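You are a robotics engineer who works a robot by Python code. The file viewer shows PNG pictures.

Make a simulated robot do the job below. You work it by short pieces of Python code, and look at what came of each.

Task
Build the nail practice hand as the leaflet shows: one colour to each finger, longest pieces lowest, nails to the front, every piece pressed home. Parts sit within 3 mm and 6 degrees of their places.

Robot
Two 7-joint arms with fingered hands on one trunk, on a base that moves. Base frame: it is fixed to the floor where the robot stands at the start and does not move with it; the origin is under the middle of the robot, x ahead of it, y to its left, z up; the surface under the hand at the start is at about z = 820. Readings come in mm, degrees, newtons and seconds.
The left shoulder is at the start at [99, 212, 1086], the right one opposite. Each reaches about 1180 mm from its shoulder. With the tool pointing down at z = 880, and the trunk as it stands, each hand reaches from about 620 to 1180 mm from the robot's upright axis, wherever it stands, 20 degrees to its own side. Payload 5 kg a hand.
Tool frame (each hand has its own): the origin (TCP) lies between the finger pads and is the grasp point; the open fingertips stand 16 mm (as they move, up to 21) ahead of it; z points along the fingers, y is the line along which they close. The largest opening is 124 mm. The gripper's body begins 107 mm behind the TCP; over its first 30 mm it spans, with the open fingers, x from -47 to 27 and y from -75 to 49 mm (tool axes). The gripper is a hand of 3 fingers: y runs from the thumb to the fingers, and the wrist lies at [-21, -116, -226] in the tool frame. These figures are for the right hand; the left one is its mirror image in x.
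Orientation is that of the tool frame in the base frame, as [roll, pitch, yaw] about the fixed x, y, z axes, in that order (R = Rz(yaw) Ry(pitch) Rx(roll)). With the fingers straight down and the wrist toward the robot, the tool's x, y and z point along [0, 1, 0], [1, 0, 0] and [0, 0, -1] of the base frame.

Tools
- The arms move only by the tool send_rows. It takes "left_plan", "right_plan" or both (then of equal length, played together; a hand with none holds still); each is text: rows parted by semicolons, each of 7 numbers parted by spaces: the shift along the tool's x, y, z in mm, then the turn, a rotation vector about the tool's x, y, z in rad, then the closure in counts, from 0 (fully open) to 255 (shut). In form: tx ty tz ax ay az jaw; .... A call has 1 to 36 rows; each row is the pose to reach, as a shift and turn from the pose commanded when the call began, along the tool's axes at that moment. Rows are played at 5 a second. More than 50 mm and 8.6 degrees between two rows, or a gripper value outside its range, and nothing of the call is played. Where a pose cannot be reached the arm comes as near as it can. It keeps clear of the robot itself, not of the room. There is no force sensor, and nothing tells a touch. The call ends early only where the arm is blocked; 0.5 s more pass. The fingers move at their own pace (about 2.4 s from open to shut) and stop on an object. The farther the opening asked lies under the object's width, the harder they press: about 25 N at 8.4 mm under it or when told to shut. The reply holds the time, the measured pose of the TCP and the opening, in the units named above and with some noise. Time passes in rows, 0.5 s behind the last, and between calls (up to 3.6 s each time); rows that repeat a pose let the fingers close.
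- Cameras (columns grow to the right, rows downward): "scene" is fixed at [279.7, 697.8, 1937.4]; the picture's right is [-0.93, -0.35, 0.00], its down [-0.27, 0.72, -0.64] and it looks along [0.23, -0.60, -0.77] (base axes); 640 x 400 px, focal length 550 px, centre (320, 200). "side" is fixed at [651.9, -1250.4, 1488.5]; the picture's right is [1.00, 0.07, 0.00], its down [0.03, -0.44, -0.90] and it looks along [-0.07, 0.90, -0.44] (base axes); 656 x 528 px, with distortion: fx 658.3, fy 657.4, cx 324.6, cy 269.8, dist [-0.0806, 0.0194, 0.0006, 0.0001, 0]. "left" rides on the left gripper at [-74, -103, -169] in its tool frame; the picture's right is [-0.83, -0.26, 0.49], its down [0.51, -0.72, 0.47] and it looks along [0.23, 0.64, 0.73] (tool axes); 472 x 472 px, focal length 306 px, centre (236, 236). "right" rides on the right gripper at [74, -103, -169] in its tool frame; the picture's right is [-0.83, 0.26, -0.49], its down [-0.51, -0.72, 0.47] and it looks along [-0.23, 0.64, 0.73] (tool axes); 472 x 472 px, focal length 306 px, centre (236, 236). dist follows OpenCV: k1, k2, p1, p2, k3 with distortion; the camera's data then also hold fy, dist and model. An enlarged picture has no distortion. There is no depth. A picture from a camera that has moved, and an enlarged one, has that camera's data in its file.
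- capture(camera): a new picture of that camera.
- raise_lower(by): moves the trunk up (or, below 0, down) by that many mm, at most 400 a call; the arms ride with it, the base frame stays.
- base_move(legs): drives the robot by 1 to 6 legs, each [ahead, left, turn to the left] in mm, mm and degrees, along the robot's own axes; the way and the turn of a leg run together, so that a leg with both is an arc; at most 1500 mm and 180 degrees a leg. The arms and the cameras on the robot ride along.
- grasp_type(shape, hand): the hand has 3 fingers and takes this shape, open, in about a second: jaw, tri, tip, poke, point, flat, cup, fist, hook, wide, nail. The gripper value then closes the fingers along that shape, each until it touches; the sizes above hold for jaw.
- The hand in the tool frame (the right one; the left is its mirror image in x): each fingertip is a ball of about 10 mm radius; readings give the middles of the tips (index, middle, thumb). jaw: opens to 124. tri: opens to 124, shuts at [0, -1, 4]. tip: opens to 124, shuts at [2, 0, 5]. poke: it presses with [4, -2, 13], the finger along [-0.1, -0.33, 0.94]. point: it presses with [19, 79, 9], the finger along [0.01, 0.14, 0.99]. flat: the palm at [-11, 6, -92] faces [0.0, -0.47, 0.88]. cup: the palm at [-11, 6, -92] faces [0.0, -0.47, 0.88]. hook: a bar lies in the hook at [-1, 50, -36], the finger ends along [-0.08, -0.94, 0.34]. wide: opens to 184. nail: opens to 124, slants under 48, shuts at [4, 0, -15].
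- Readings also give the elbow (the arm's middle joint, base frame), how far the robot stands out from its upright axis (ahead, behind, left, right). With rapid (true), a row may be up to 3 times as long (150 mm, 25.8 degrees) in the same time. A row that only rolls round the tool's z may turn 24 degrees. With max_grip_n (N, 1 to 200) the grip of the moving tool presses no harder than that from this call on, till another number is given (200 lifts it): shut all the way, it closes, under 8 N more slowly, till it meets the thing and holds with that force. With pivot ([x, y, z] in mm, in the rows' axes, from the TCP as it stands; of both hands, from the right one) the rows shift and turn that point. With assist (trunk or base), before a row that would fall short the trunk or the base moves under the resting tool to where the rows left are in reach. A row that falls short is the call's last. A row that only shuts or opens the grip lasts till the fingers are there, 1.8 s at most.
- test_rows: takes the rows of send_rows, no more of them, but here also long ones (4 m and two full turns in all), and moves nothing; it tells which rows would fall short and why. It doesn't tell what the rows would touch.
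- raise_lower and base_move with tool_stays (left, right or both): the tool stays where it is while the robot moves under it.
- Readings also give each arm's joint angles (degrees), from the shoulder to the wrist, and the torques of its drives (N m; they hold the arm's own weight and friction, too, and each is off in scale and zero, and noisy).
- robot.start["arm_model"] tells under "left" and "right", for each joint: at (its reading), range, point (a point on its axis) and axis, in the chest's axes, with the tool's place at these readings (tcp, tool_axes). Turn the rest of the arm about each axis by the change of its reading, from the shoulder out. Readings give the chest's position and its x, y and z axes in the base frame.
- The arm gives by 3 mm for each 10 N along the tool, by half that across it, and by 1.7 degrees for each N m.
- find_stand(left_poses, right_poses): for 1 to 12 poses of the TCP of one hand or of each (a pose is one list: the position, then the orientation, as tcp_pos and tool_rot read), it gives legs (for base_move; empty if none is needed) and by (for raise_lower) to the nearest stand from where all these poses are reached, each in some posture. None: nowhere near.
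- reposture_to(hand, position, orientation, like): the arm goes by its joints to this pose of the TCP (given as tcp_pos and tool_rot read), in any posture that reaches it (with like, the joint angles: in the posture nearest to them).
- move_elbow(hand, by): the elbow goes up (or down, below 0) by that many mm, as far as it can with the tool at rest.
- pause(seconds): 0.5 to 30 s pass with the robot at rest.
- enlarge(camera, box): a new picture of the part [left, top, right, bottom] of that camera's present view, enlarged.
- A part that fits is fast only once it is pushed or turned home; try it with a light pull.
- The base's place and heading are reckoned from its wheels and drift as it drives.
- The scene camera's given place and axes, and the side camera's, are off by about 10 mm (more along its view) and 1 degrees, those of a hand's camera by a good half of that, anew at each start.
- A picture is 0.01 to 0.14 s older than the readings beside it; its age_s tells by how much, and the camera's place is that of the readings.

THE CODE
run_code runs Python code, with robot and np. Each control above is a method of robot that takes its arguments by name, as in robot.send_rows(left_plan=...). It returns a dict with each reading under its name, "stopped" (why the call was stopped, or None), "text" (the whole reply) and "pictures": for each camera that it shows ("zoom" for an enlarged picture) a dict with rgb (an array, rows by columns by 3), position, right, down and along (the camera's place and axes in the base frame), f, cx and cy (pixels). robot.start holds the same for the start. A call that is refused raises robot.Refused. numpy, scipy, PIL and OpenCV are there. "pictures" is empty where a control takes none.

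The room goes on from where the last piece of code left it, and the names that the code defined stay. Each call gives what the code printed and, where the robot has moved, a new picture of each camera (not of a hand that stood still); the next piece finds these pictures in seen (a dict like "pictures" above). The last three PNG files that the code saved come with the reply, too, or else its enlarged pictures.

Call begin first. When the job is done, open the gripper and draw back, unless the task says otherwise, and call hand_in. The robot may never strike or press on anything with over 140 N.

Request:
begin()

```text
The code runs in /workdir/runs/start0.
time_s: 0.0
left_tcp_pos: [695.9, 71.8, 1060.6]
left_tool_rot: [-180.0, 0.0, 89.9]
left_grip_width: 123.7
left_shape: jaw
left_fingertips: [[-9.8, 71.2, 4.3], [16.8, 71.0, 5.3], [0.5, -72.4, 2.0]]
left_joint angles: [114.2, 32.1, -48.2, 118.2, 56.7, -115.2, 63.1]
left_joint torques: [27.69, 1.9, 11.38, 0.81, -1.02, 0.66, 0.09]
left_elbow: [515.5, 446.4, 1025.1]
right_tcp_pos: [560.0, -369.1, 1123.1]
right_tool_rot: [-179.9, 0.0, 90.0]
right_grip_width: 123.6
right_shape: jaw
right_fingertips: [[10.1, 70.6, 4.1], [-15.7, 71.8, 4.9], [0.3, -71.4, 2.3]]
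right_joint angles: [96.8, 65.2, -11.8, 128.1, 79.6, -114.4, 43.6]
right_joint torques: [25.65, 11.33, 13.94, -3.56, -0.48, 1.43, 0.15]
right_elbow: [296.4, -643.8, 1014.3]
trunk travel left (down, up): [-275.0, 288.0]
robot x, y, heading: [4.2, -0.1, -0.1]
stands out: [792.0, 297.0, 535.0, 739.0]
chest position: [82.6, -0.1, 1098.0]
chest axes: [[0.8074, 0.0, -0.59], [0.0, 1.0, 0.0], [0.59, 0.0, 0.8074]]
at 0 s; pictures: scene, right, left, side
```

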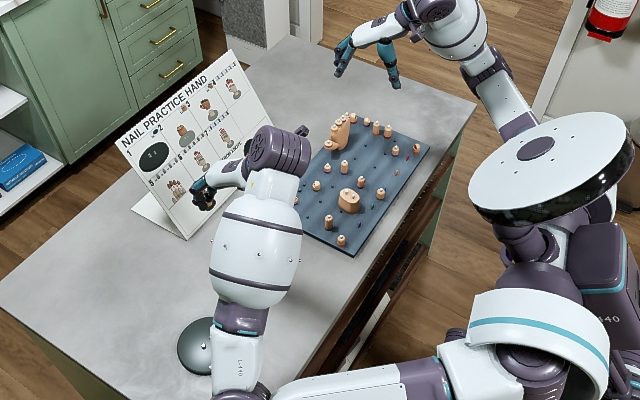

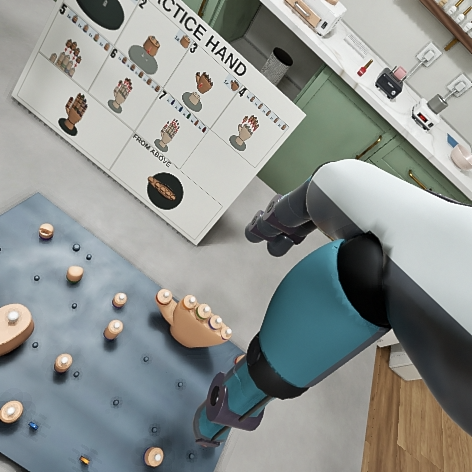

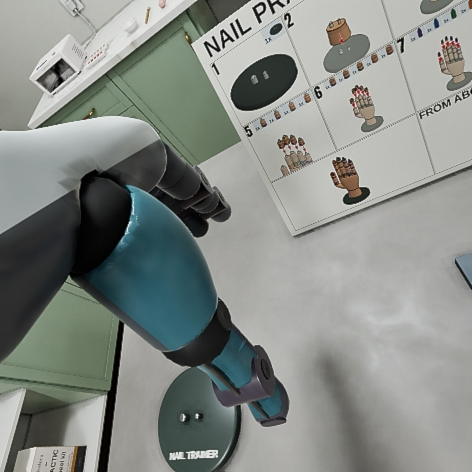

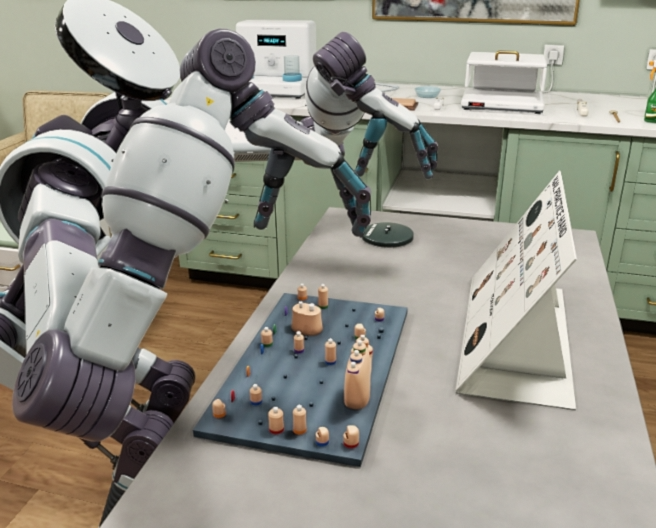

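```python
import time
print(robot.start.keys())
for k,v in robot.start['pictures'].items():
    print(k,{a:b for a,b in v.items() if a!='rgb'})
print(robot.start['arm_model'])
r=robot.enlarge(camera='right',box=[0,0,310,250])
print(r['text'])
r=robot.enlarge(camera='left',box=[190,0,472,240])
r=robot.enlarge(camera='scene',box=[280,100,440,260])
```

```text
dict_keys(['stopped', 'text', 'time_s', 'left_tcp_pos', 'left_tool_rot', 'left_grip_width', 'left_shape', 'left_fingertips', 'left_joint angles', 'left_joint torques', 'left_elbow', 'right_tcp_pos', 'right_tool_rot', 'right_grip_width', 'right_shape', 'right_fingertips', 'right_joint angles', 'right_joint torques', 'right_elbow', 'trunk travel left (down, up)', 'robot x, y, heading', 'stands out', 'chest position', 'chest axes', 'pictures', 'arm_model'])
scene {'position': array([ 279.7,  697.8, 1937.4]), 'right': array([-0.9349, -0.355 ,  0.    ]), 'down': array([-0.2726,  0.7177, -0.6407]), 'along': array([ 0.2275, -0.599 , -0.7678]), 'f': 549.5, 'cx': 320.0, 'cy': 200.0, 'age_s': 0.105}
right {'position': array([ 455.8, -295.4, 1292.2]), 'right': array([ 0.2618, -0.8308,  0.491 ]), 'down': array([-0.7225, -0.506 , -0.471 ]), 'along': array([ 0.6399, -0.2315, -0.7328]), 'f': 305.8, 'cx': 236.0, 'cy': 236.0, 'age_s': 0.022}
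left {'position': array([ 592.9,   -2.3, 1228.4]), 'right': array([-0.2628, -0.8294, -0.4929]), 'down': array([-0.722 ,  0.508 , -0.4698]), 'along': array([ 0.6401,  0.2324, -0.7323]), 'f': 305.8, 'cx': 236.0, 'cy': 236.0, 'age_s': 0.025}
side {'position': array([  651.9, -1250.4,  1488.5]), 'right': array([0.9973, 0.0732, 0.    ]), 'down': array([ 0.0323, -0.4397, -0.8976]), 'along': array([-0.0657,  0.8952, -0.4409]), 'f': 658.3, 'cx': 324.6, 'cy': 269.8, 'fy': 657.4, 'dist': array([-0.0806,  0.0194,  0.0006,  0.0001,  0.    ]), 'model': 'radial', 'age_s': 0.112}
{'left': {'at': [114.21, 32.06, -48.17, 118.19, 56.68, -115.17, 63.13], 'range': [[-66.0, 170.0], [-23.0, 147.0], [-147.0, 147.0], [2.0, 144.0], [-164.0, 164.0], [-115.0, 115.0], [-172.0, 172.0]], 'point': [[20.0, 127.9, 0.0], [20.0, 211.7, 0.0], [130.9, 287.9, 49.9], [392.9, 443.0, 193.9], [378.1, 335.0, 290.7], [291.6, 92.6, 445.4], [344.2, 92.6, 429.4]], 'axis': [[0.0, -1.0, 0.0], [-0.4101, 0.0, 0.9121], [-0.7729, -0.5308, -0.3475], [0.6284, -0.5652, -0.5344], [0.2882, 0.8073, -0.5149], [-0.2586, -0.4521, -0.8537], [-0.957, -0.0001, 0.29]], 'slides': [False, False, False, False, False, False, False], 'tcp': [518.1, 71.2, 331.6], 'tool_axes': [[-0.0002, 1.0, -0.0001], [0.8075, 0.0002, 0.5898], [0.5898, 0.0, -0.8075]]}, 'right': {'at': [96.83, 65.21, -11.78, 128.06, 79.61, -114.39, 43.55], 'range': [[-66.0, 170.0], [-23.0, 147.0], [-147.0, 147.0], [2.0, 144.0], [-164.0, 164.0], [-115.0, 115.0], [-172.0, 172.0]], 'point': [[20.0, -128.0, 0.0], [20.0, -211.7, 0.0], [79.8, -342.0, 7.2], [221.6, -643.0, 59.5], [206.1, -578.1, 189.2], [145.0, -389.8, 415.0], [197.7, -389.8, 399.0]], 'axis': [[0.0, -1.0, 0.0], [0.1189, 0.0, -0.9929], [0.4164, -0.9078, 0.0499], [-0.9067, -0.4105, 0.097], [-0.2035, 0.6271, 0.7519], [0.1999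, -0.7252, 0.6589], [0.957, 0.0001, -0.2902]], 'slides': [False, False, False, False, False, False, False], 'tcp': [371.5, -368.4, 301.1], 'tool_axes': [[0.0001, 1.0, 0.0006], [0.8077, -0.0004, 0.5896], [0.5896, 0.0004, -0.8077]]}}
1.52 times; it has an f, cx and cy of its own
at 0 s; pictures: 002_zoom.png, 003_zoom.png, 004_zoom.png
```

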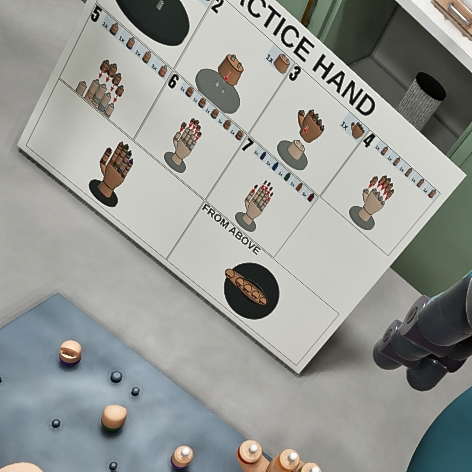

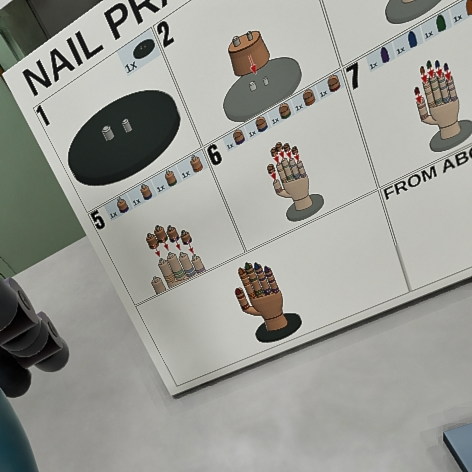

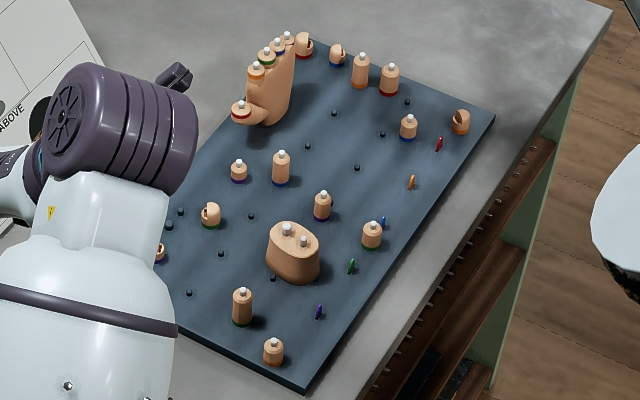

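```python
from PIL import Image
import cv2, os
print(os.getcwd())
def zoom(cam,box,name=None,scale=1):
    r=robot.enlarge(camera=cam,box=[int(b) for b in box])
    p=r['pictures']['zoom']
    if name:
        im=Image.fromarray(p['rgb'])
        if scale!=1: im=im.resize((int(im.width*scale),int(im.height*scale)),Image.LANCZOS)
        im.save(name)
    return p
p=zoom('left',[205,20,320,135],'a.png',2)
p=zoom('left',[290,0,400,110],'b.png',2)
p=zoom('left',[240,100,340,200],'c.png',2)
```

```text
/workdir/runs/start0
at 0 s; pictures: a.png, b.png, c.png
```

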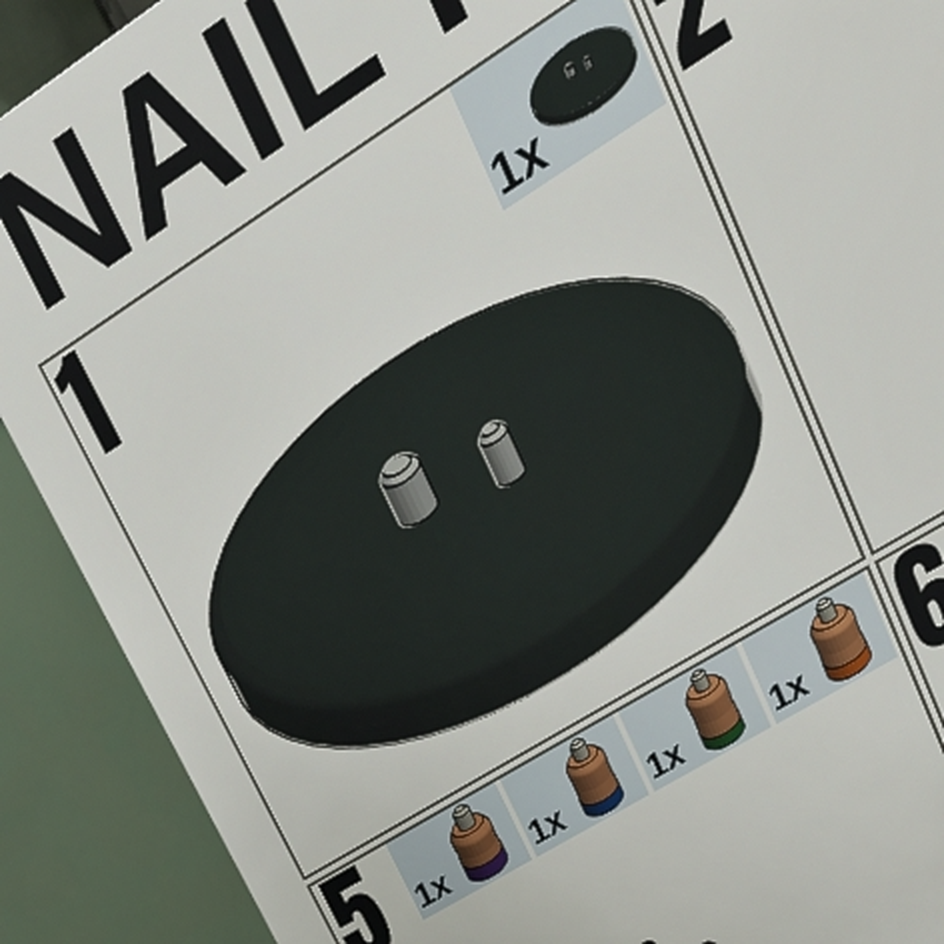

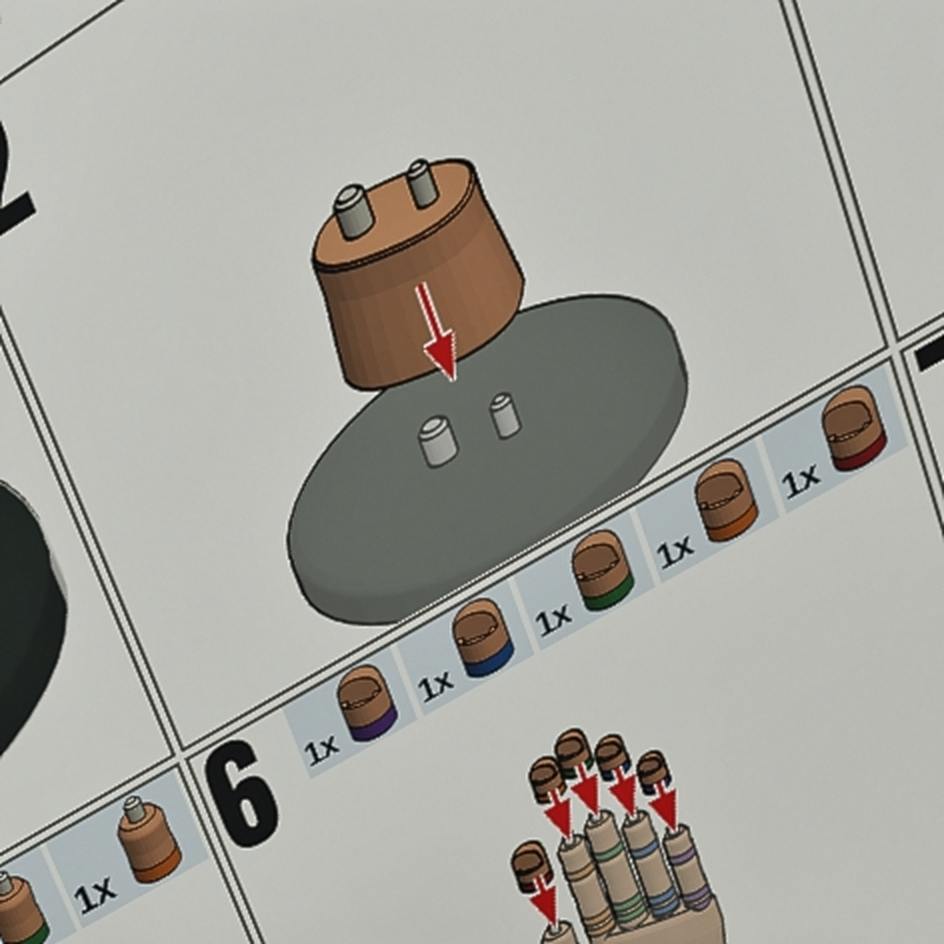

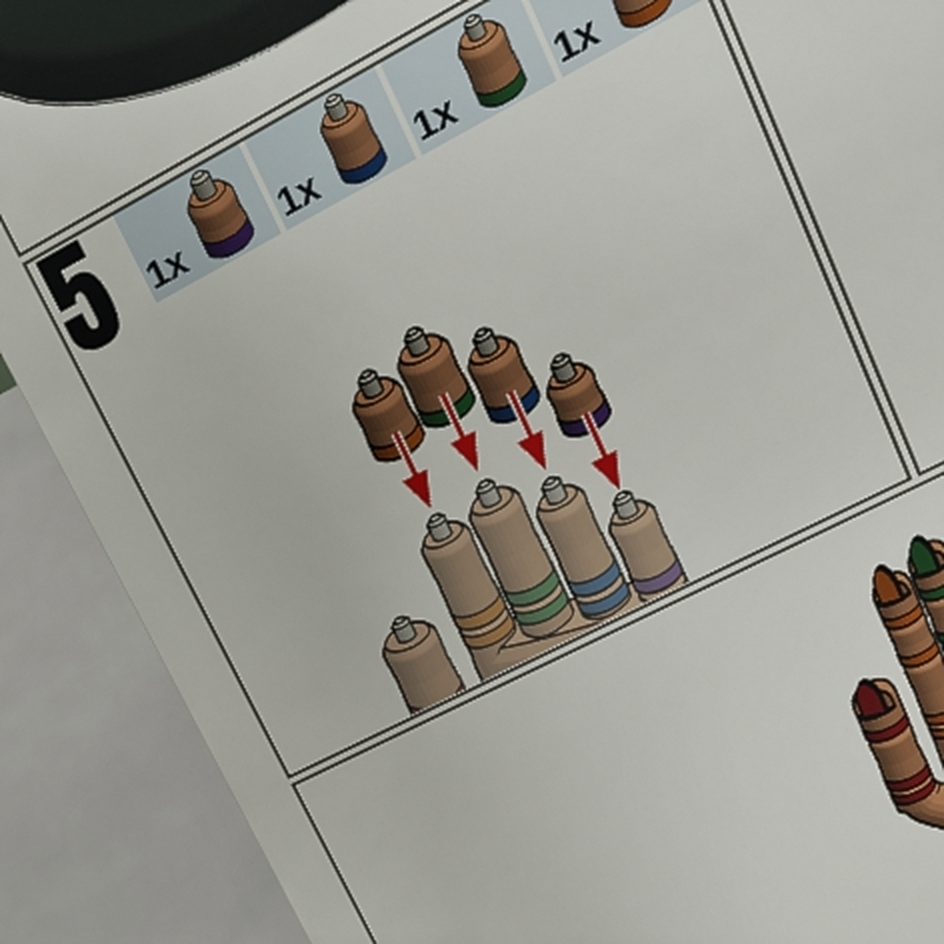

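```python
p=zoom('left',[310,140,400,230],'a.png',2)
p=zoom('left',[392,20,472,100],'b.png',2)
p=zoom('left',[330,70,410,150],'c.png',2)
```

```text
at 0 s; pictures: a.png, b.png, c.png
```

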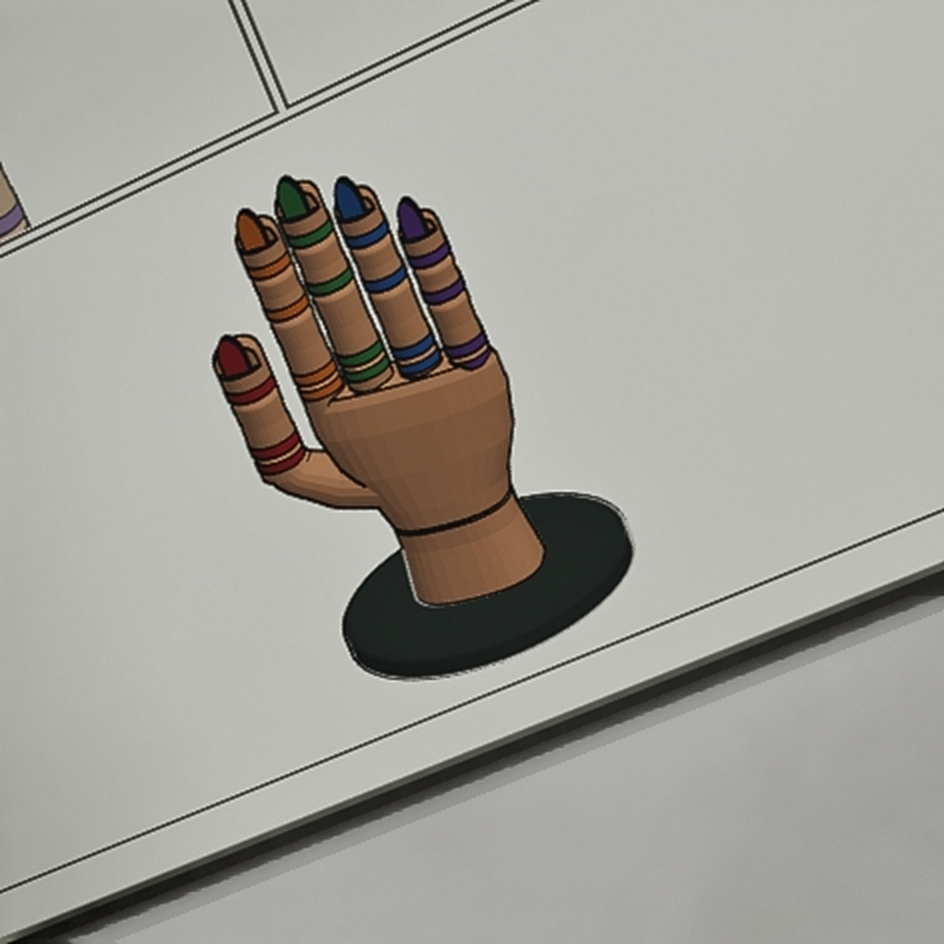

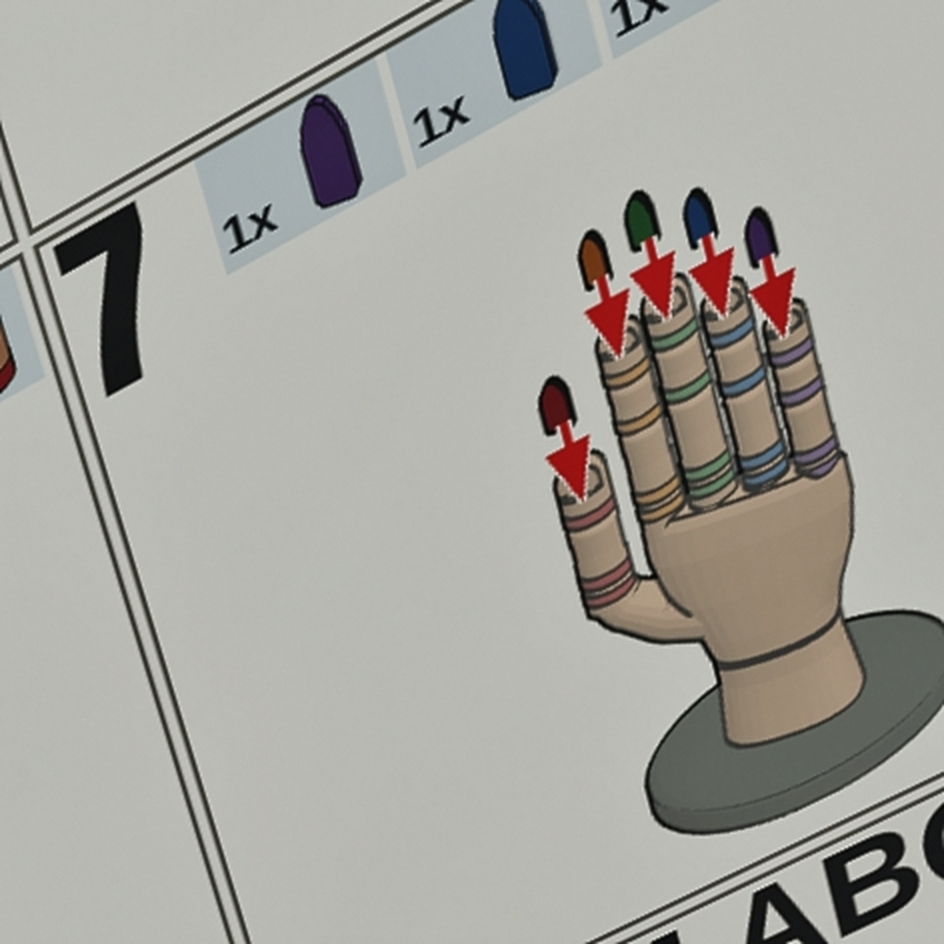

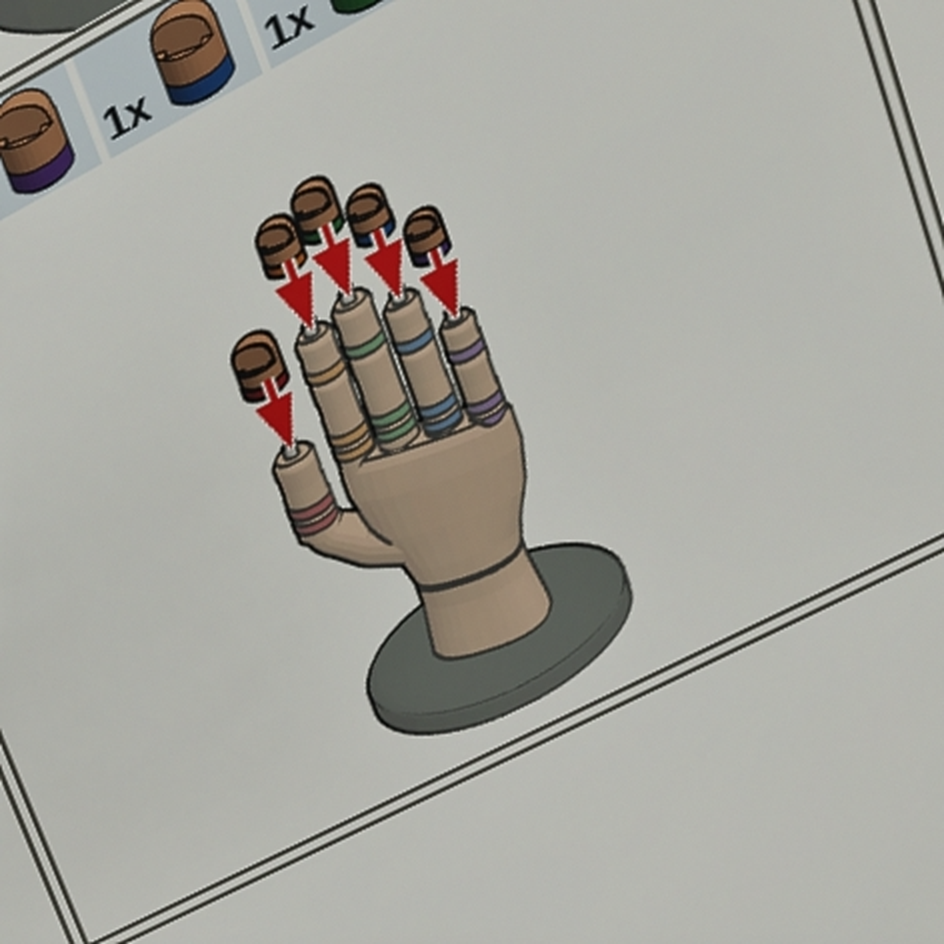

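```python
p=zoom('right',[165,45,245,125],'a.png',2)
p=zoom('right',[210,80,295,165],'b.png',2)
p=zoom('right',[125,135,205,215],'c.png',2)
```

```text
at 0 s; pictures: a.png, b.png, c.png
```

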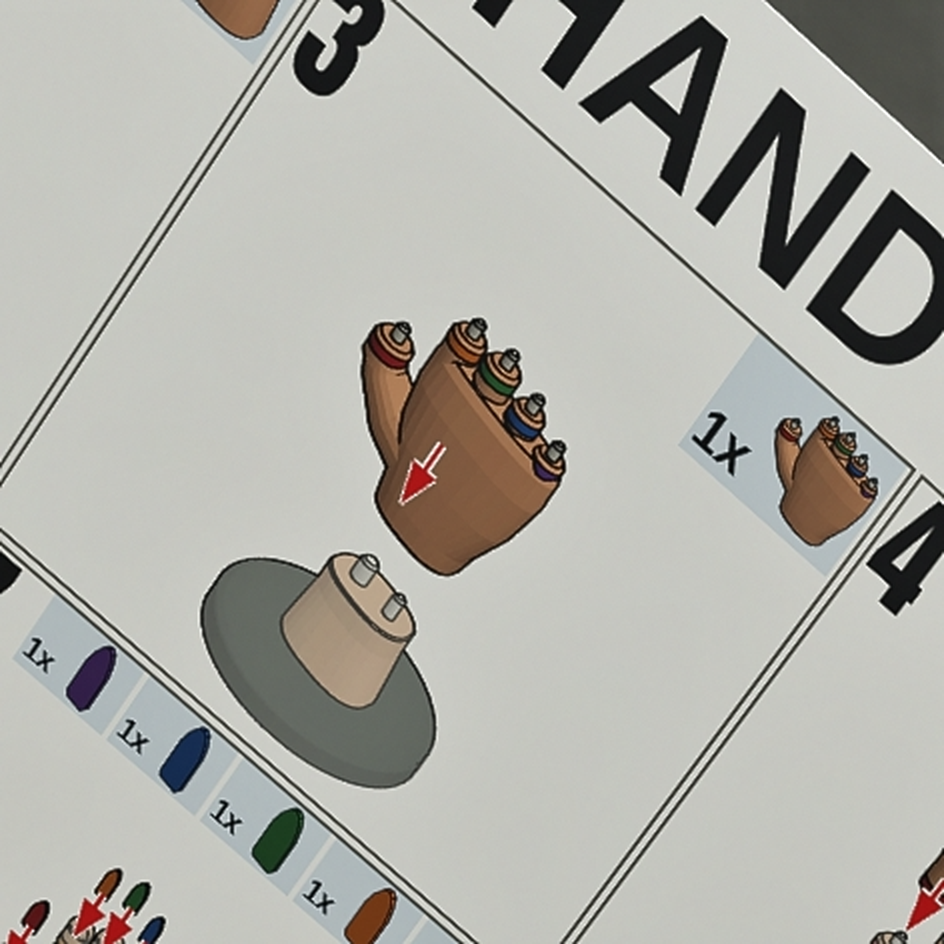

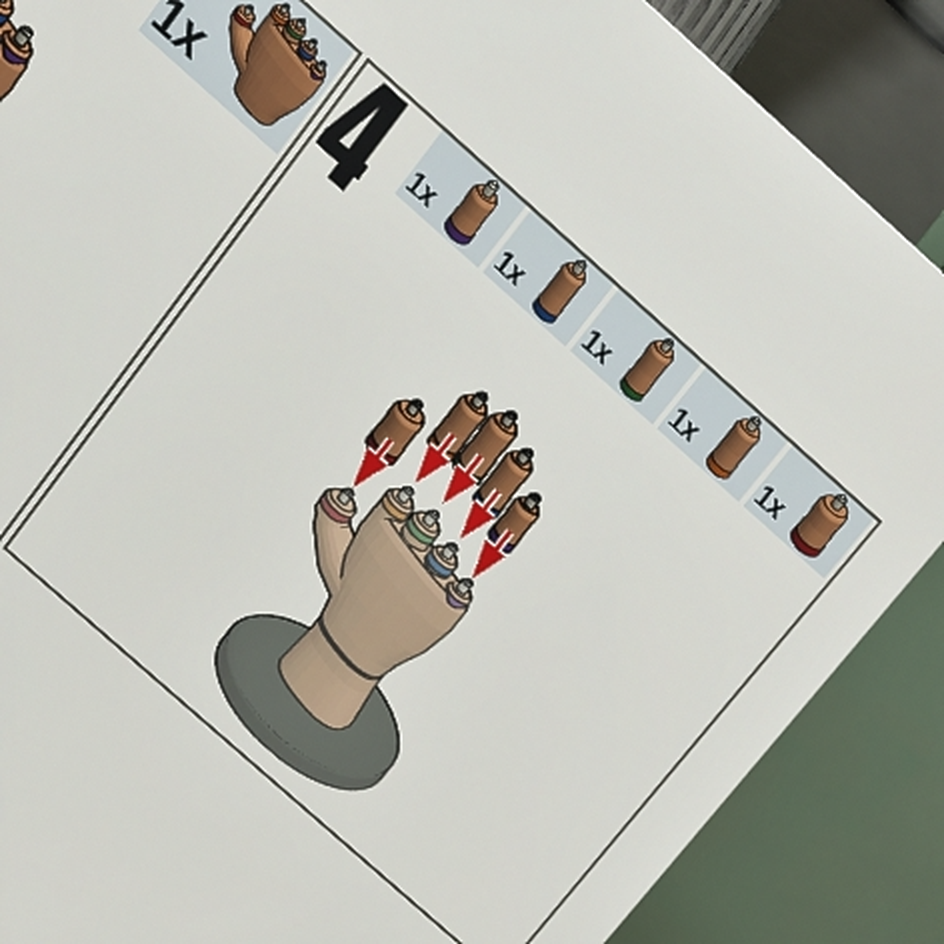

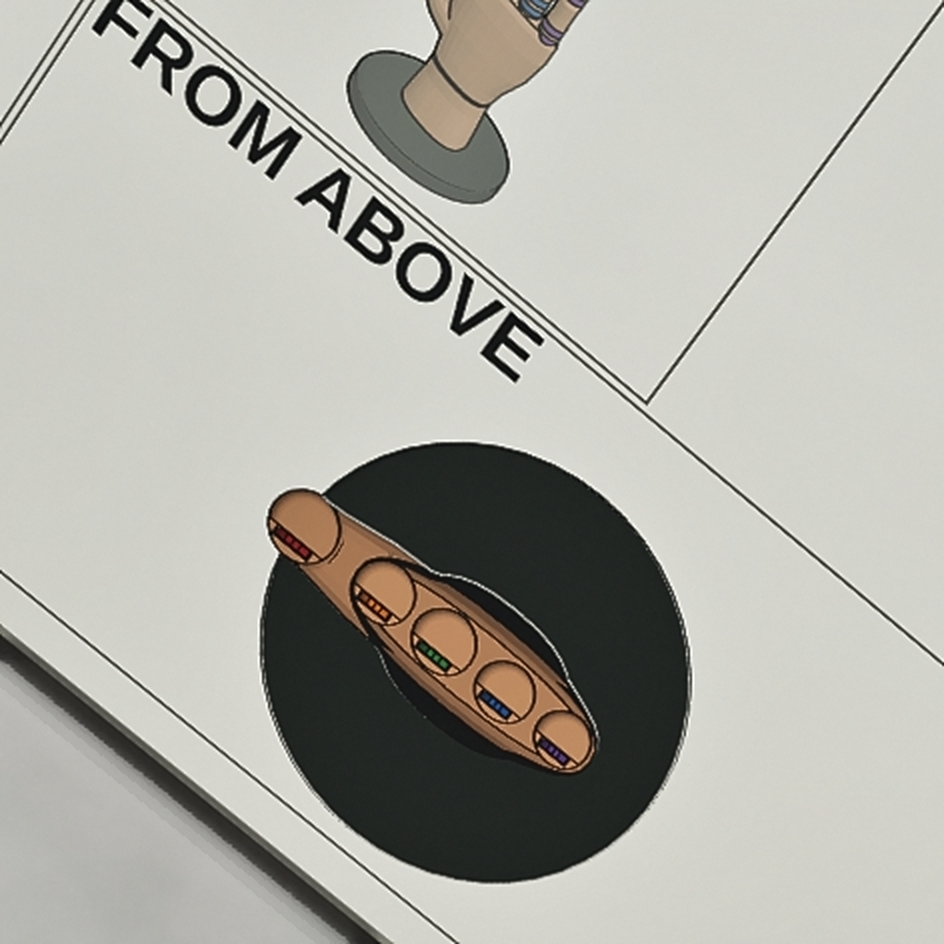

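```python
p=zoom('side',[180,270,420,480],'a.png',2)
p=zoom('right',[0,200,272,472],'b.png',2)
p=zoom('left',[140,352,260,472],'c.png',2)
```

```text
at 0 s; pictures: a.png, b.png, c.png
```

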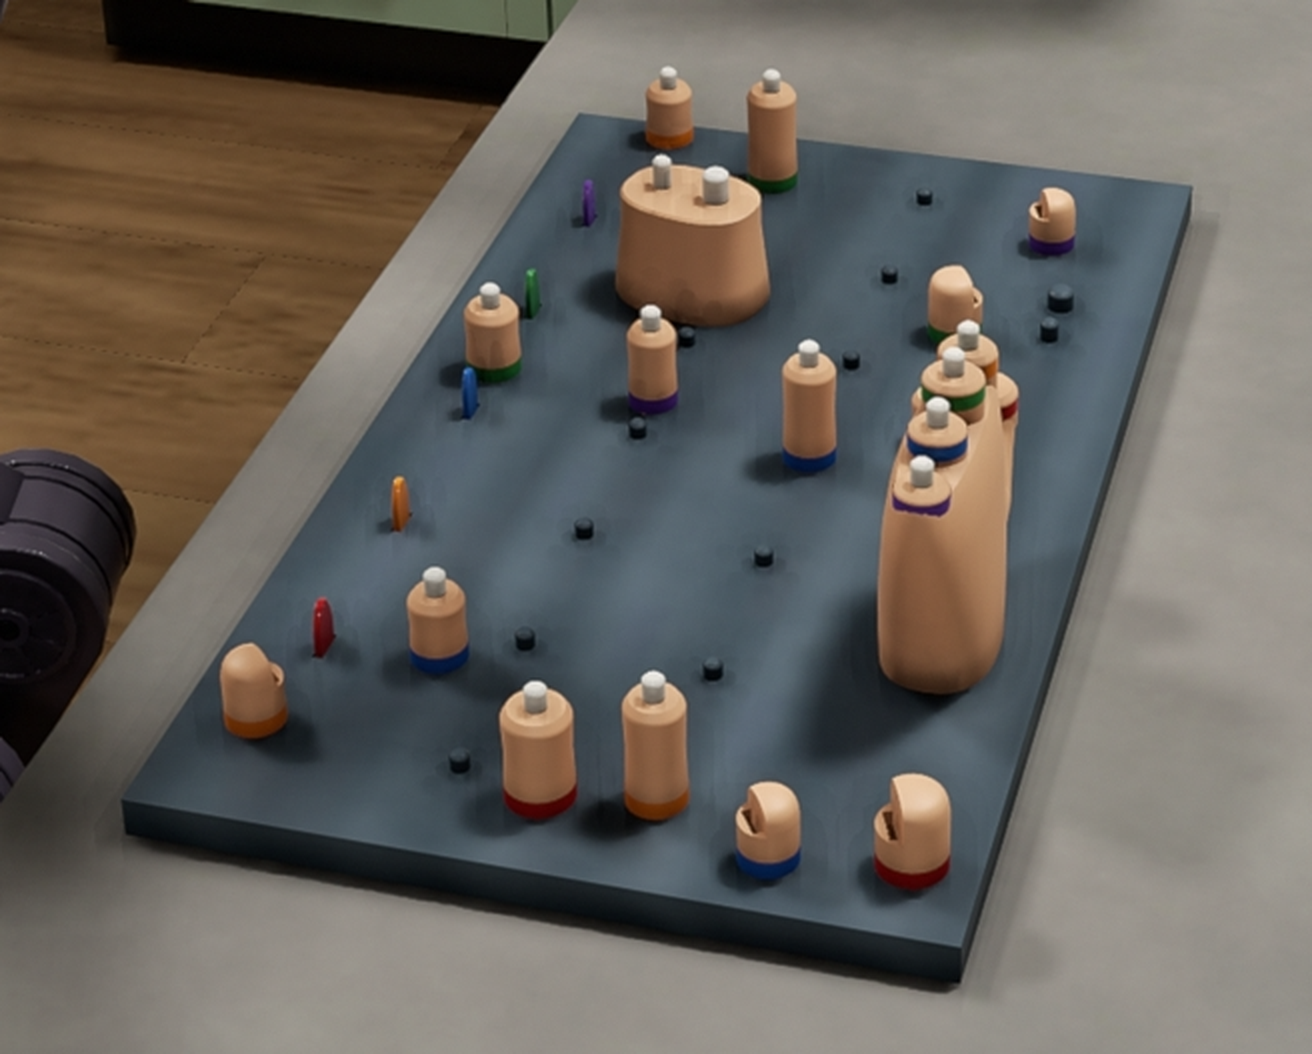

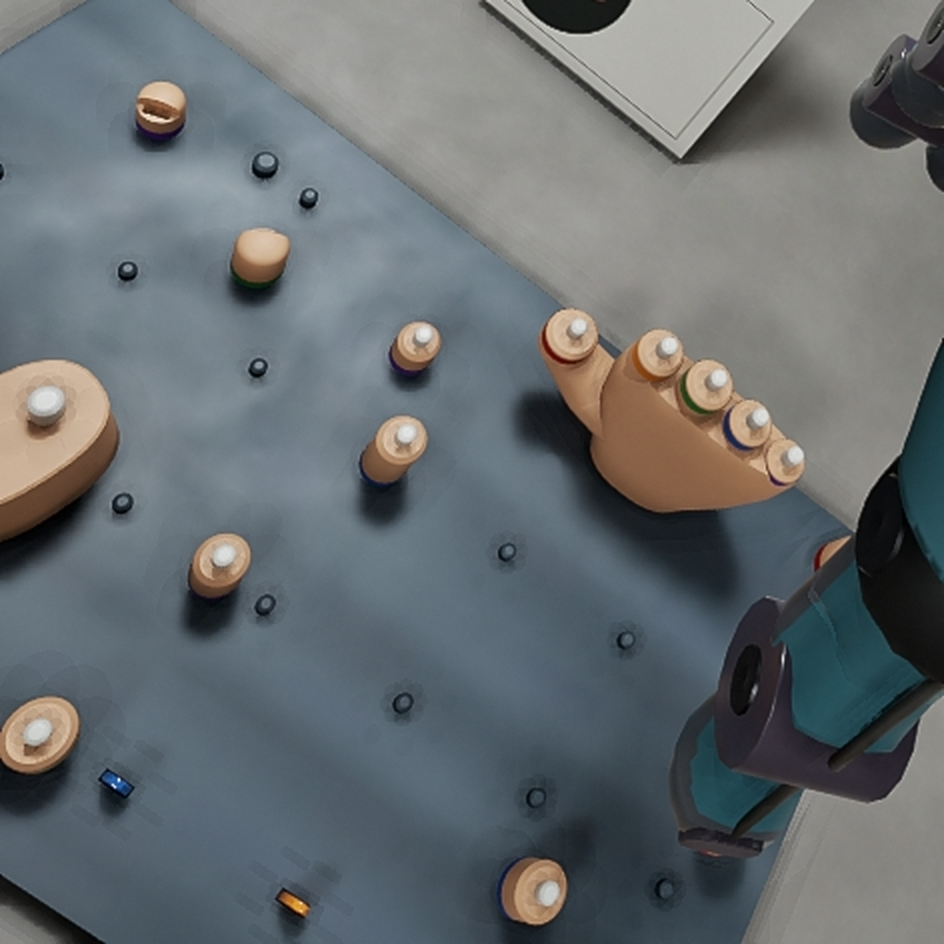

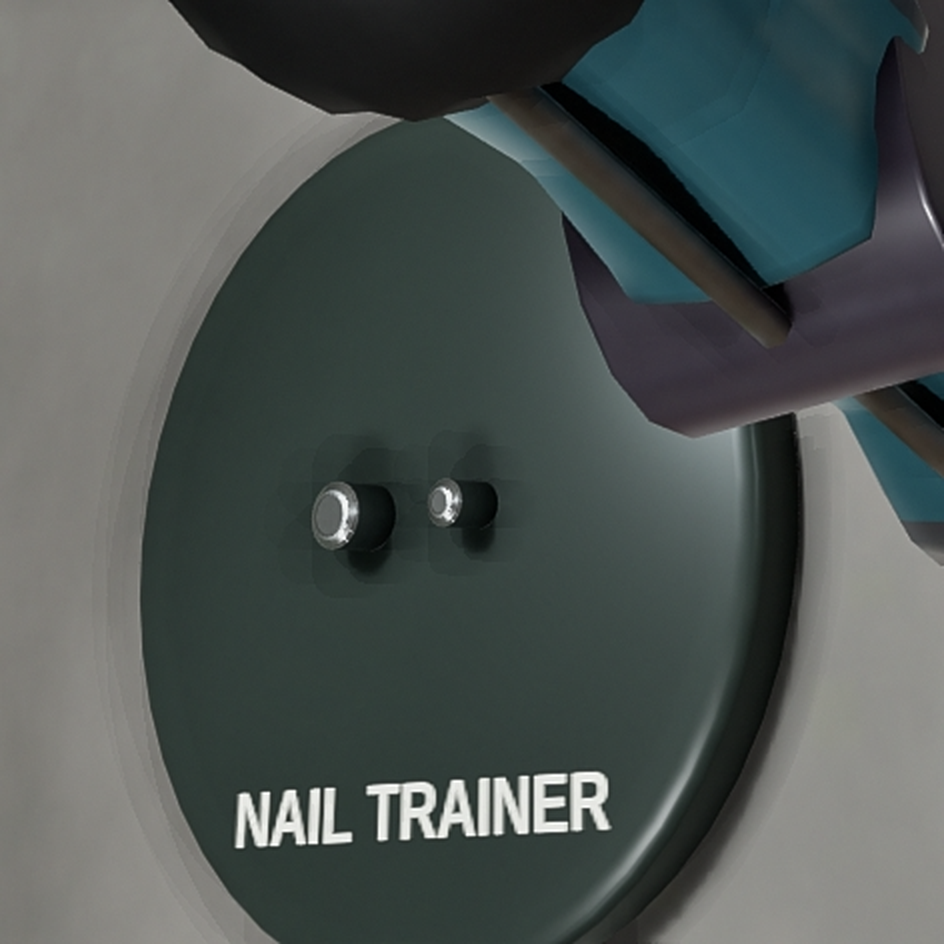

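```python
from scipy.spatial.transform import Rotation as Rot
np.set_printoptions(precision=2,suppress=True,linewidth=150)
def ray(p,u,v):
    x=(u-p['cx'])/p['f']; y=(v-p['cy'])/p.get('fy',p['f'])
    if 'dist' in p and p.get('dist') is not None:
        q=cv2.undistortPoints(np.array([[[x,y]]],float),np.eye(3),np.array(p['dist'],float))[0,0]; x,y=q
    d=np.array(p['right'])*x+np.array(p['down'])*y+np.array(p['along'])
    return np.array(p['position'],float),d/np.linalg.norm(d)
def onz(p,u,v,z):
    o,d=ray(p,u,v); return o+d*(z-o[2])/d[2]
def proj(p,X):
    d=np.array(X,float)-p['position']
    z=d@p['along']; x=d@p['right']/z; y=d@p['down']/z
    if 'dist' in p and p.get('dist') is not None:
        k1,k2,p1,p2,k3=p['dist']; r2=x*x+y*y; s=1+k1*r2+k2*r2**2+k3*r2**3
        x,y=x*s+2*p1*x*y+p2*(r2+2*x*x), y*s+p1*(r2+2*y*y)+2*p2*x*y
    return np.stack([p['cx']+p['f']*x,p['cy']+p.get('fy',p['f'])*y],-1)
def tri(rays):
    A=np.zeros((3,3));b=np.zeros(3)
    for o,d in rays:
        M=np.eye(3)-np.outer(d,d);A+=M;b+=M@o
    X=np.linalg.solve(A,b)
    return X,[float(np.linalg.norm(np.cross(X-o,d))) for o,d in rays]
P=robot.start['pictures']
print('base pegs',onz(P['left'],182,417,845),onz(P['left'],196,416,845))
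print('base side',onz(P['side'],388,234,832))
print('tray corners side',[onz(P['side'],u,v,832) for u,v in [(194,430),(360,458),(407,307),(284,293)]])
print('tray corners scene',[onz(P['scene'],u,v,832) for u,v in [(431,147),(355,255)]])
print('right',[onz(P['right'],u,v,860) for u,v in [(46,231),(75,273),(120,298),(115,326),(65,360),(12,411),(155,457)]])
print('leaflet',onz(P['left'],293,236,820),onz(P['right'],196,245,820))
print('table',[onz(P['scene'],u,v,820) for u,v in [(477,104),(297,390),(0,280),(289,36)]])
print(robot.start['text'])
```

```text
base pegs [700.51 279.87 845.  ] [694.19 257.5  845.  ]
base side [699.95 300.95 832.  ]
tray corners side [array([ 396.6 , -483.34,  832.  ]), array([ 649.62, -525.37,  832.  ]), array([733.52, -76.3 , 832.  ]), array([476.74, -34.66, 832.  ])]
tray corners scene [array([ 381.38, -460.72,  832.  ]), array([466.61, -32.7 , 832.  ])]
right [array([ 660.98, -172.49,  860.  ]), array([ 626.75, -235.75,  860.  ]), array([ 623.69, -303.47,  860.  ]), array([ 587.07, -316.36,  860.  ]), array([ 528.13, -285.34,  860.  ]), array([ 466.8 , -267.63,  860.  ]), array([ 473.19, -430.86,  860.  ])]
leaflet [885.81  36.25 820.  ] [ 796.11 -375.6   820.  ]
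table [array([ 293.35, -709.14,  820.  ]), array([474.39, 318.33, 820.  ]), array([1229.92,  324.36,  820.  ]), array([ 980.47, -839.35,  820.  ])]
time_s: 0.0
left_tcp_pos: [695.9, 71.8, 1060.6]
left_tool_rot: [-180.0, 0.0, 89.9]
left_grip_width: 123.7
left_shape: jaw
left_fingertips: [[-9.8, 71.2, 4.3], [16.8, 71.0, 5.3], [0.5, -72.4, 2.0]]
left_joint angles: [114.2, 32.1, -48.2, 118.2, 56.7, -115.2, 63.1]
left_joint torques: [27.69, 1.9, 11.38, 0.81, -1.02, 0.66, 0.09]
left_elbow: [515.5, 446.4, 1025.1]
right_tcp_pos: [560.0, -369.1, 1123.1]
right_tool_rot: [-179.9, 0.0, 90.0]
right_grip_width: 123.6
right_shape: jaw
right_fingertips: [[10.1, 70.6, 4.1], [-15.7, 71.8, 4.9], [0.3, -71.4, 2.3]]
right_joint angles: [96.8, 65.2, -11.8, 128.1, 79.6, -114.4, 43.6]
right_joint torques: [25.65, 11.33, 13.94, -3.56, -0.48, 1.43, 0.15]
right_elbow: [296.4, -643.8, 1014.3]
trunk travel left (down, up): [-275.0, 288.0]
robot x, y, heading: [4.2, -0.1, -0.1]
stands out: [792.0, 297.0, 535.0, 739.0]
chest position: [82.6, -0.1, 1098.0]
chest axes: [[0.8074, 0.0, -0.59], [0.0, 1.0, 0.0], [0.59, 0.0, 0.8074]]
at 0 s; pictures: none, as the robot has not moved
```

```python
t0=time.time()
r=robot.capture(camera='right'); print(r.keys(), r['text'], time.time()-t0)
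L=[]
for i in range(8):
    t0=time.time(); r=robot.pause(seconds=0.5); L.append(list(r['right_tcp_pos'])+list(r['right_tool_rot'])+list(r['left_tcp_pos'])+list(r['left_tool_rot'])+[r['right_grip_width']])
print(time.time()-t0); L=np.array(L); print(L); print(L.std(0))
poses=[[430,-470,850,180,0,80],[490,-100,850,180,0,80],[690,-120,850,180,0,80],[630,-500,850,180,0,80],[697,270,880,180,0,75],[697,270,1120,180,0,75]]
print(robot.find_stand(right_poses=poses)['text'])
print(robot.find_stand(left_poses=poses)['text'])
```

```text
dict_keys(['stopped', 'text', 'taken', 'pictures']) taken 0.9464256763458252
0.3397176265716553
[[ 560.  -369.1 1123.1 -179.9    0.    90.   695.9   71.7 1060.6 -180.     0.    89.9  123.9]
 [ 560.  -369.1 1123.1 -179.9    0.    90.   695.9   71.7 1060.6 -180.     0.    89.9  123.9]
 [ 560.  -369.1 1123.1 -179.9    0.    90.   695.9   71.7 1060.6 -180.     0.    89.9  123.9]
 [ 560.  -369.1 1123.1 -179.9    0.    90.   695.9   71.7 1060.6 -180.     0.    89.9  123.9]
 [ 560.  -369.1 1123.1 -179.9    0.    90.   695.9   71.7 1060.6 -180.     0.    89.9  123.9]
 [ 560.  -369.1 1123.1 -179.9    0.    90.   695.9   71.7 1060.6 -180.     0.    89.9  123.9]
 [ 560.  -369.1 1123.1 -179.9    0.    90.   695.9   71.7 1060.6 -180.     0.    89.9  123.9]
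 [ 560.  -369.1 1123.1 -179.9    0.    90.   695.9   71.7 1060.6 -180.     0.    89.9  123.9]]
[0. 0. 0. 0. 0. 0. 0. 0. 0. 0. 0. 0. 0.]
legs: [[-75.0, 75.0, 0.0]]
by: 200.0
legs: [[0.0, -75.0, 0.0]]
by: 100.0
at 4 s; pictures: scene, side
```

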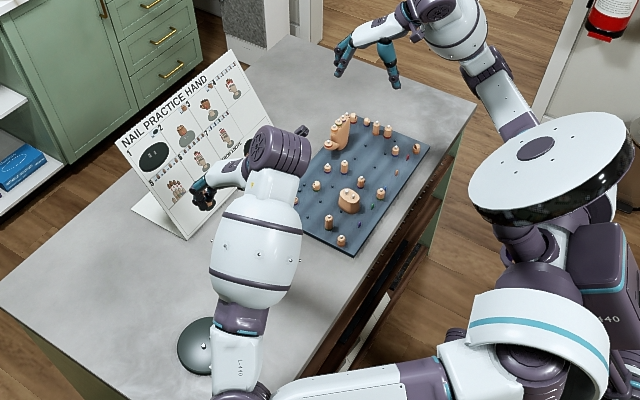

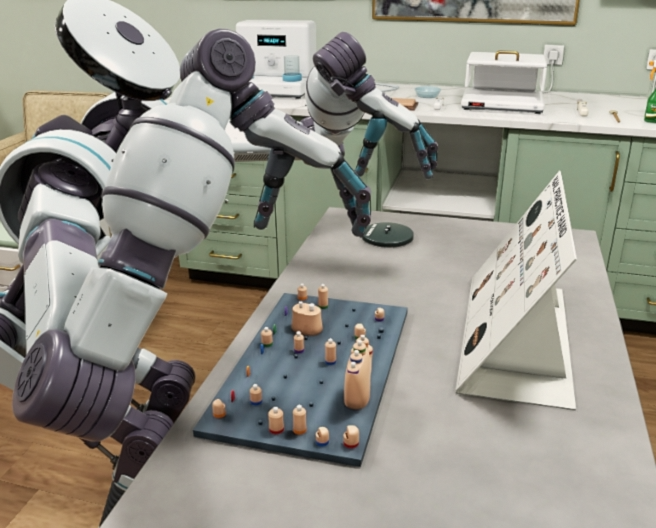

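```python
r=robot.raise_lower(by=200); print(r['text'])
AM=robot.start['arm_model']
def fk(h,q,full=False):
    m=AM[h]; R=np.eye(3); t=np.zeros(3); pts=[]; axs=[]
    for i in range(7):
        a=np.array(m['axis'][i]); a=a/np.linalg.norm(a); p=np.array(m['point'][i])
        pts.append(R@p+t); axs.append(R@a)
        Ri=Rot.from_rotvec(a*np.radians(q[i]-m['at'][i])).as_matrix()
        t=R@(p-Ri@p)+t; R=R@Ri
    pos=R@np.array(m['tcp'])+t; Rt=R@np.array(m['tool_axes']).T
    return (pos,Rt,np.array(pts),np.array(axs)) if full else (pos,Rt)
def chest(r): return np.array(r['chest position']),np.array(r['chest axes']).T
for h in ['left','right']:
    c,Rc=chest(r); p,R=fk(h,r[h+'_joint angles']); print(c+Rc@p,Rot.from_matrix(Rc@R).as_euler('xyz',degrees=True))
```

```text
time_s: 7.1
left_tcp_pos: [697.8, 71.0, 1257.9]
left_tool_rot: [-179.8, -0.1, 89.9]
left_grip_width: 123.7
left_shape: jaw
left_fingertips: [[-9.8, 71.2, 4.3], [16.8, 71.0, 5.3], [0.5, -72.4, 2.0]]
left_joint angles: [99.3, 28.9, -45.3, 112.5, 51.9, -115.1, 57.0]
left_joint torques: [29.94, 1.38, 12.2, 0.82, -0.92, 0.65, 0.11]
left_elbow: [487.1, 419.0, 1205.9]
right_tcp_pos: [561.5, -367.9, 1320.9]
right_tool_rot: [-179.6, 0.1, 89.8]
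right_grip_width: 123.9
right_shape: jaw
right_fingertips: [[10.1, 70.6, 4.1], [-15.7, 71.8, 4.9], [0.3, -71.4, 2.3]]
right_joint angles: [89.1, 64.5, -19.6, 123.4, 77.0, -111.7, 41.7]
right_joint torques: [28.56, 9.15, 14.94, -3.13, -0.34, 1.29, 0.18]
right_elbow: [273.2, -638.7, 1223.4]
trunk travel left (down, up): [-475.0, 88.0]
robot x, y, heading: [4.3, -0.1, -0.1]
stands out: [794.0, 260.0, 512.0, 734.0]
chest position: [43.6, -0.5, 1288.9]
chest axes: [[0.9186, 0.0, -0.3952], [0.0, 1.0, 0.0], [0.3952, 0.0, 0.9186]]
[ 698.48   70.63 1257.11] [-179.84   -0.02   89.95]
[ 561.9  -369.41 1320.23] [-179.74    0.02   89.84]
at 7 s; pictures: scene, right, left, side
```

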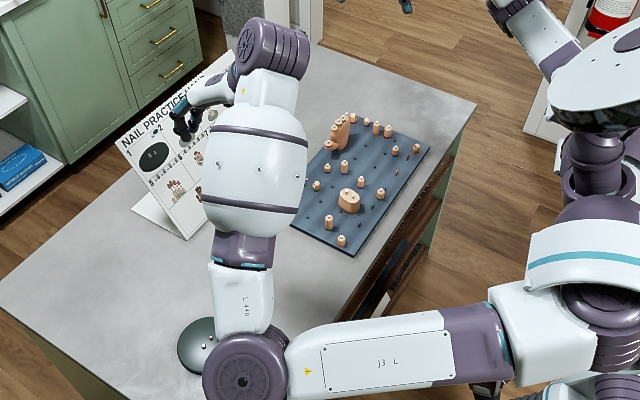

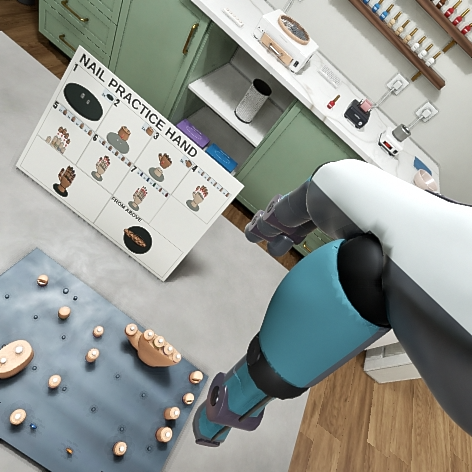

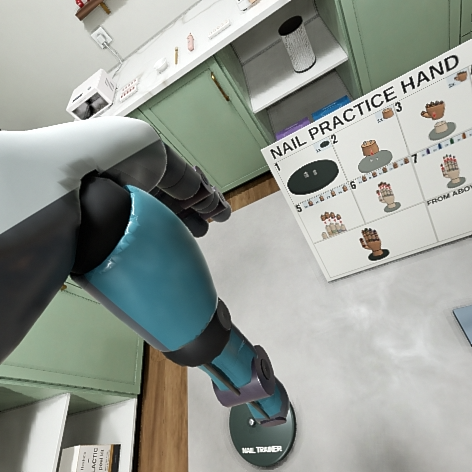

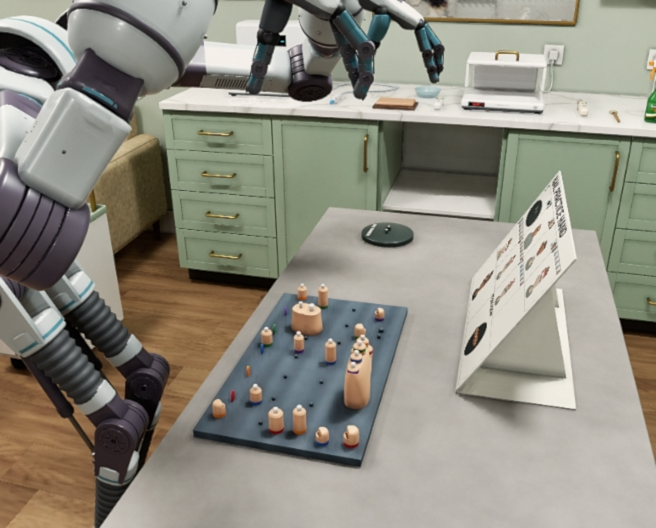

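```python
from scipy.optimize import least_squares
def Rdown(yaw,pitch=0,roll=0):
    # tool straight down; yaw 0 = fingers' closing line along base x
    return Rot.from_euler('z',yaw,degrees=True).as_matrix()@Rot.from_euler('xyz',[180,0,90],degrees=True).as_matrix()@Rot.from_euler('xy',[pitch,roll],degrees=True).as_matrix()
def ik(h,p,R,c,Rc,q0,margin=0,it=60):
    lo,hi=np.array(AM[h]['range']).T; lo=lo+margin; hi=hi-margin
    pt=Rc.T@(np.array(p)-c); Rt=Rc.T@R; q=np.clip(np.array(q0,float),lo,hi)
    for k in range(it):
        pos,Rr,pts,axs=fk(h,q,True)
        e=np.r_[(pt-pos)/300,Rot.from_matrix(Rt@Rr.T).as_rotvec()]
        if np.linalg.norm(e)<1e-3: return q,0
        J=np.vstack([np.cross(axs,pos-pts).T/300,axs.T])
        free=np.ones(7,bool)
        for _ in range(3):
            Jf=J*free; dq=Jf.T@np.linalg.solve(Jf@Jf.T+1e-3*np.eye(6),e)
            bad=((q<=lo)&(dq<0))|((q>=hi)&(dq>0))
            if not bad.any(): break
            free&=~bad
        dq=np.degrees(dq); dq*=min(1,20/max(1e-9,np.abs(dq).max())); q=np.clip(q+dq,lo,hi)
    return q,float(np.linalg.norm(e))
c,Rc=chest(r)
t0=time.time()
pts={'near-right':[430,-470,850],'near-left':[500,-80,850],'far-left':[690,-120,850],'far-right':[630,-500,850],'base':[697,270,880],'top':[697,270,1100]}
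for shift in [(0,0),(-120,0),(-120,-120)]:
  for h in ['right','left']:
    print(shift,h)
    for n,p in pts.items():
        s=''
        for sgn in (-1,1):
            q=r[h+'_joint angles']; ok=[]
            for yaw in range(0,181,15):
                q,e=ik(h,p,Rdown(sgn*yaw-10),c+np.r_[shift,0],Rc,q,3,40); ok.append('#' if e==0 else '.')
            s+=''.join(ok[::-1] if sgn<0 else ok)+'|'
        print('  %-12s'%n,s)
print(time.time()-t0)
```

```text
(0, 0) right
  near-right   .....########|#############|
  near-left    .........####|#############|
  far-left     ......#######|#############|
  far-right    ....#########|#############|
  base         ........#####|#############|
  top          ........#####|#############|
(0, 0) left
  near-right   ...#########.|.............|
  near-left    #############|#####........|
  far-left     #############|########.....|
  far-right    .......####..|.............|
  base         #############|#########....|
  top          #############|##########...|
(-120, 0) right
  near-right   .....########|#############|
  near-left    .......######|#############|
  far-left     .....########|#############|
  far-right    ...##########|#############|
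  base         ..........###|#########....|
  top          .........####|#########....|
(-120, 0) left
  near-right   .....########|#............|
  near-left    #############|#######......|
  far-left     ....#########|#########....|
  far-right    .............|.............|
  base         #############|##########...|
  top          .############|###########..|
(-120, -120) right
  near-right   ......#######|#############|
  near-left    ........#####|#############|
  far-left     .....########|#############|
  far-right    ....#########|#############|
  base         .............|.#####.......|
  top          .............|.######......|
(-120, -120) left
  near-right   .############|####.........|
  near-left    #############|#######......|
  far-left     #############|#########....|
  far-right    ......#######|##...........|
  base         .############|############.|
  top          ...##########|############.|
20.48346710205078
at 7 s; pictures: none, as the robot has not moved
```

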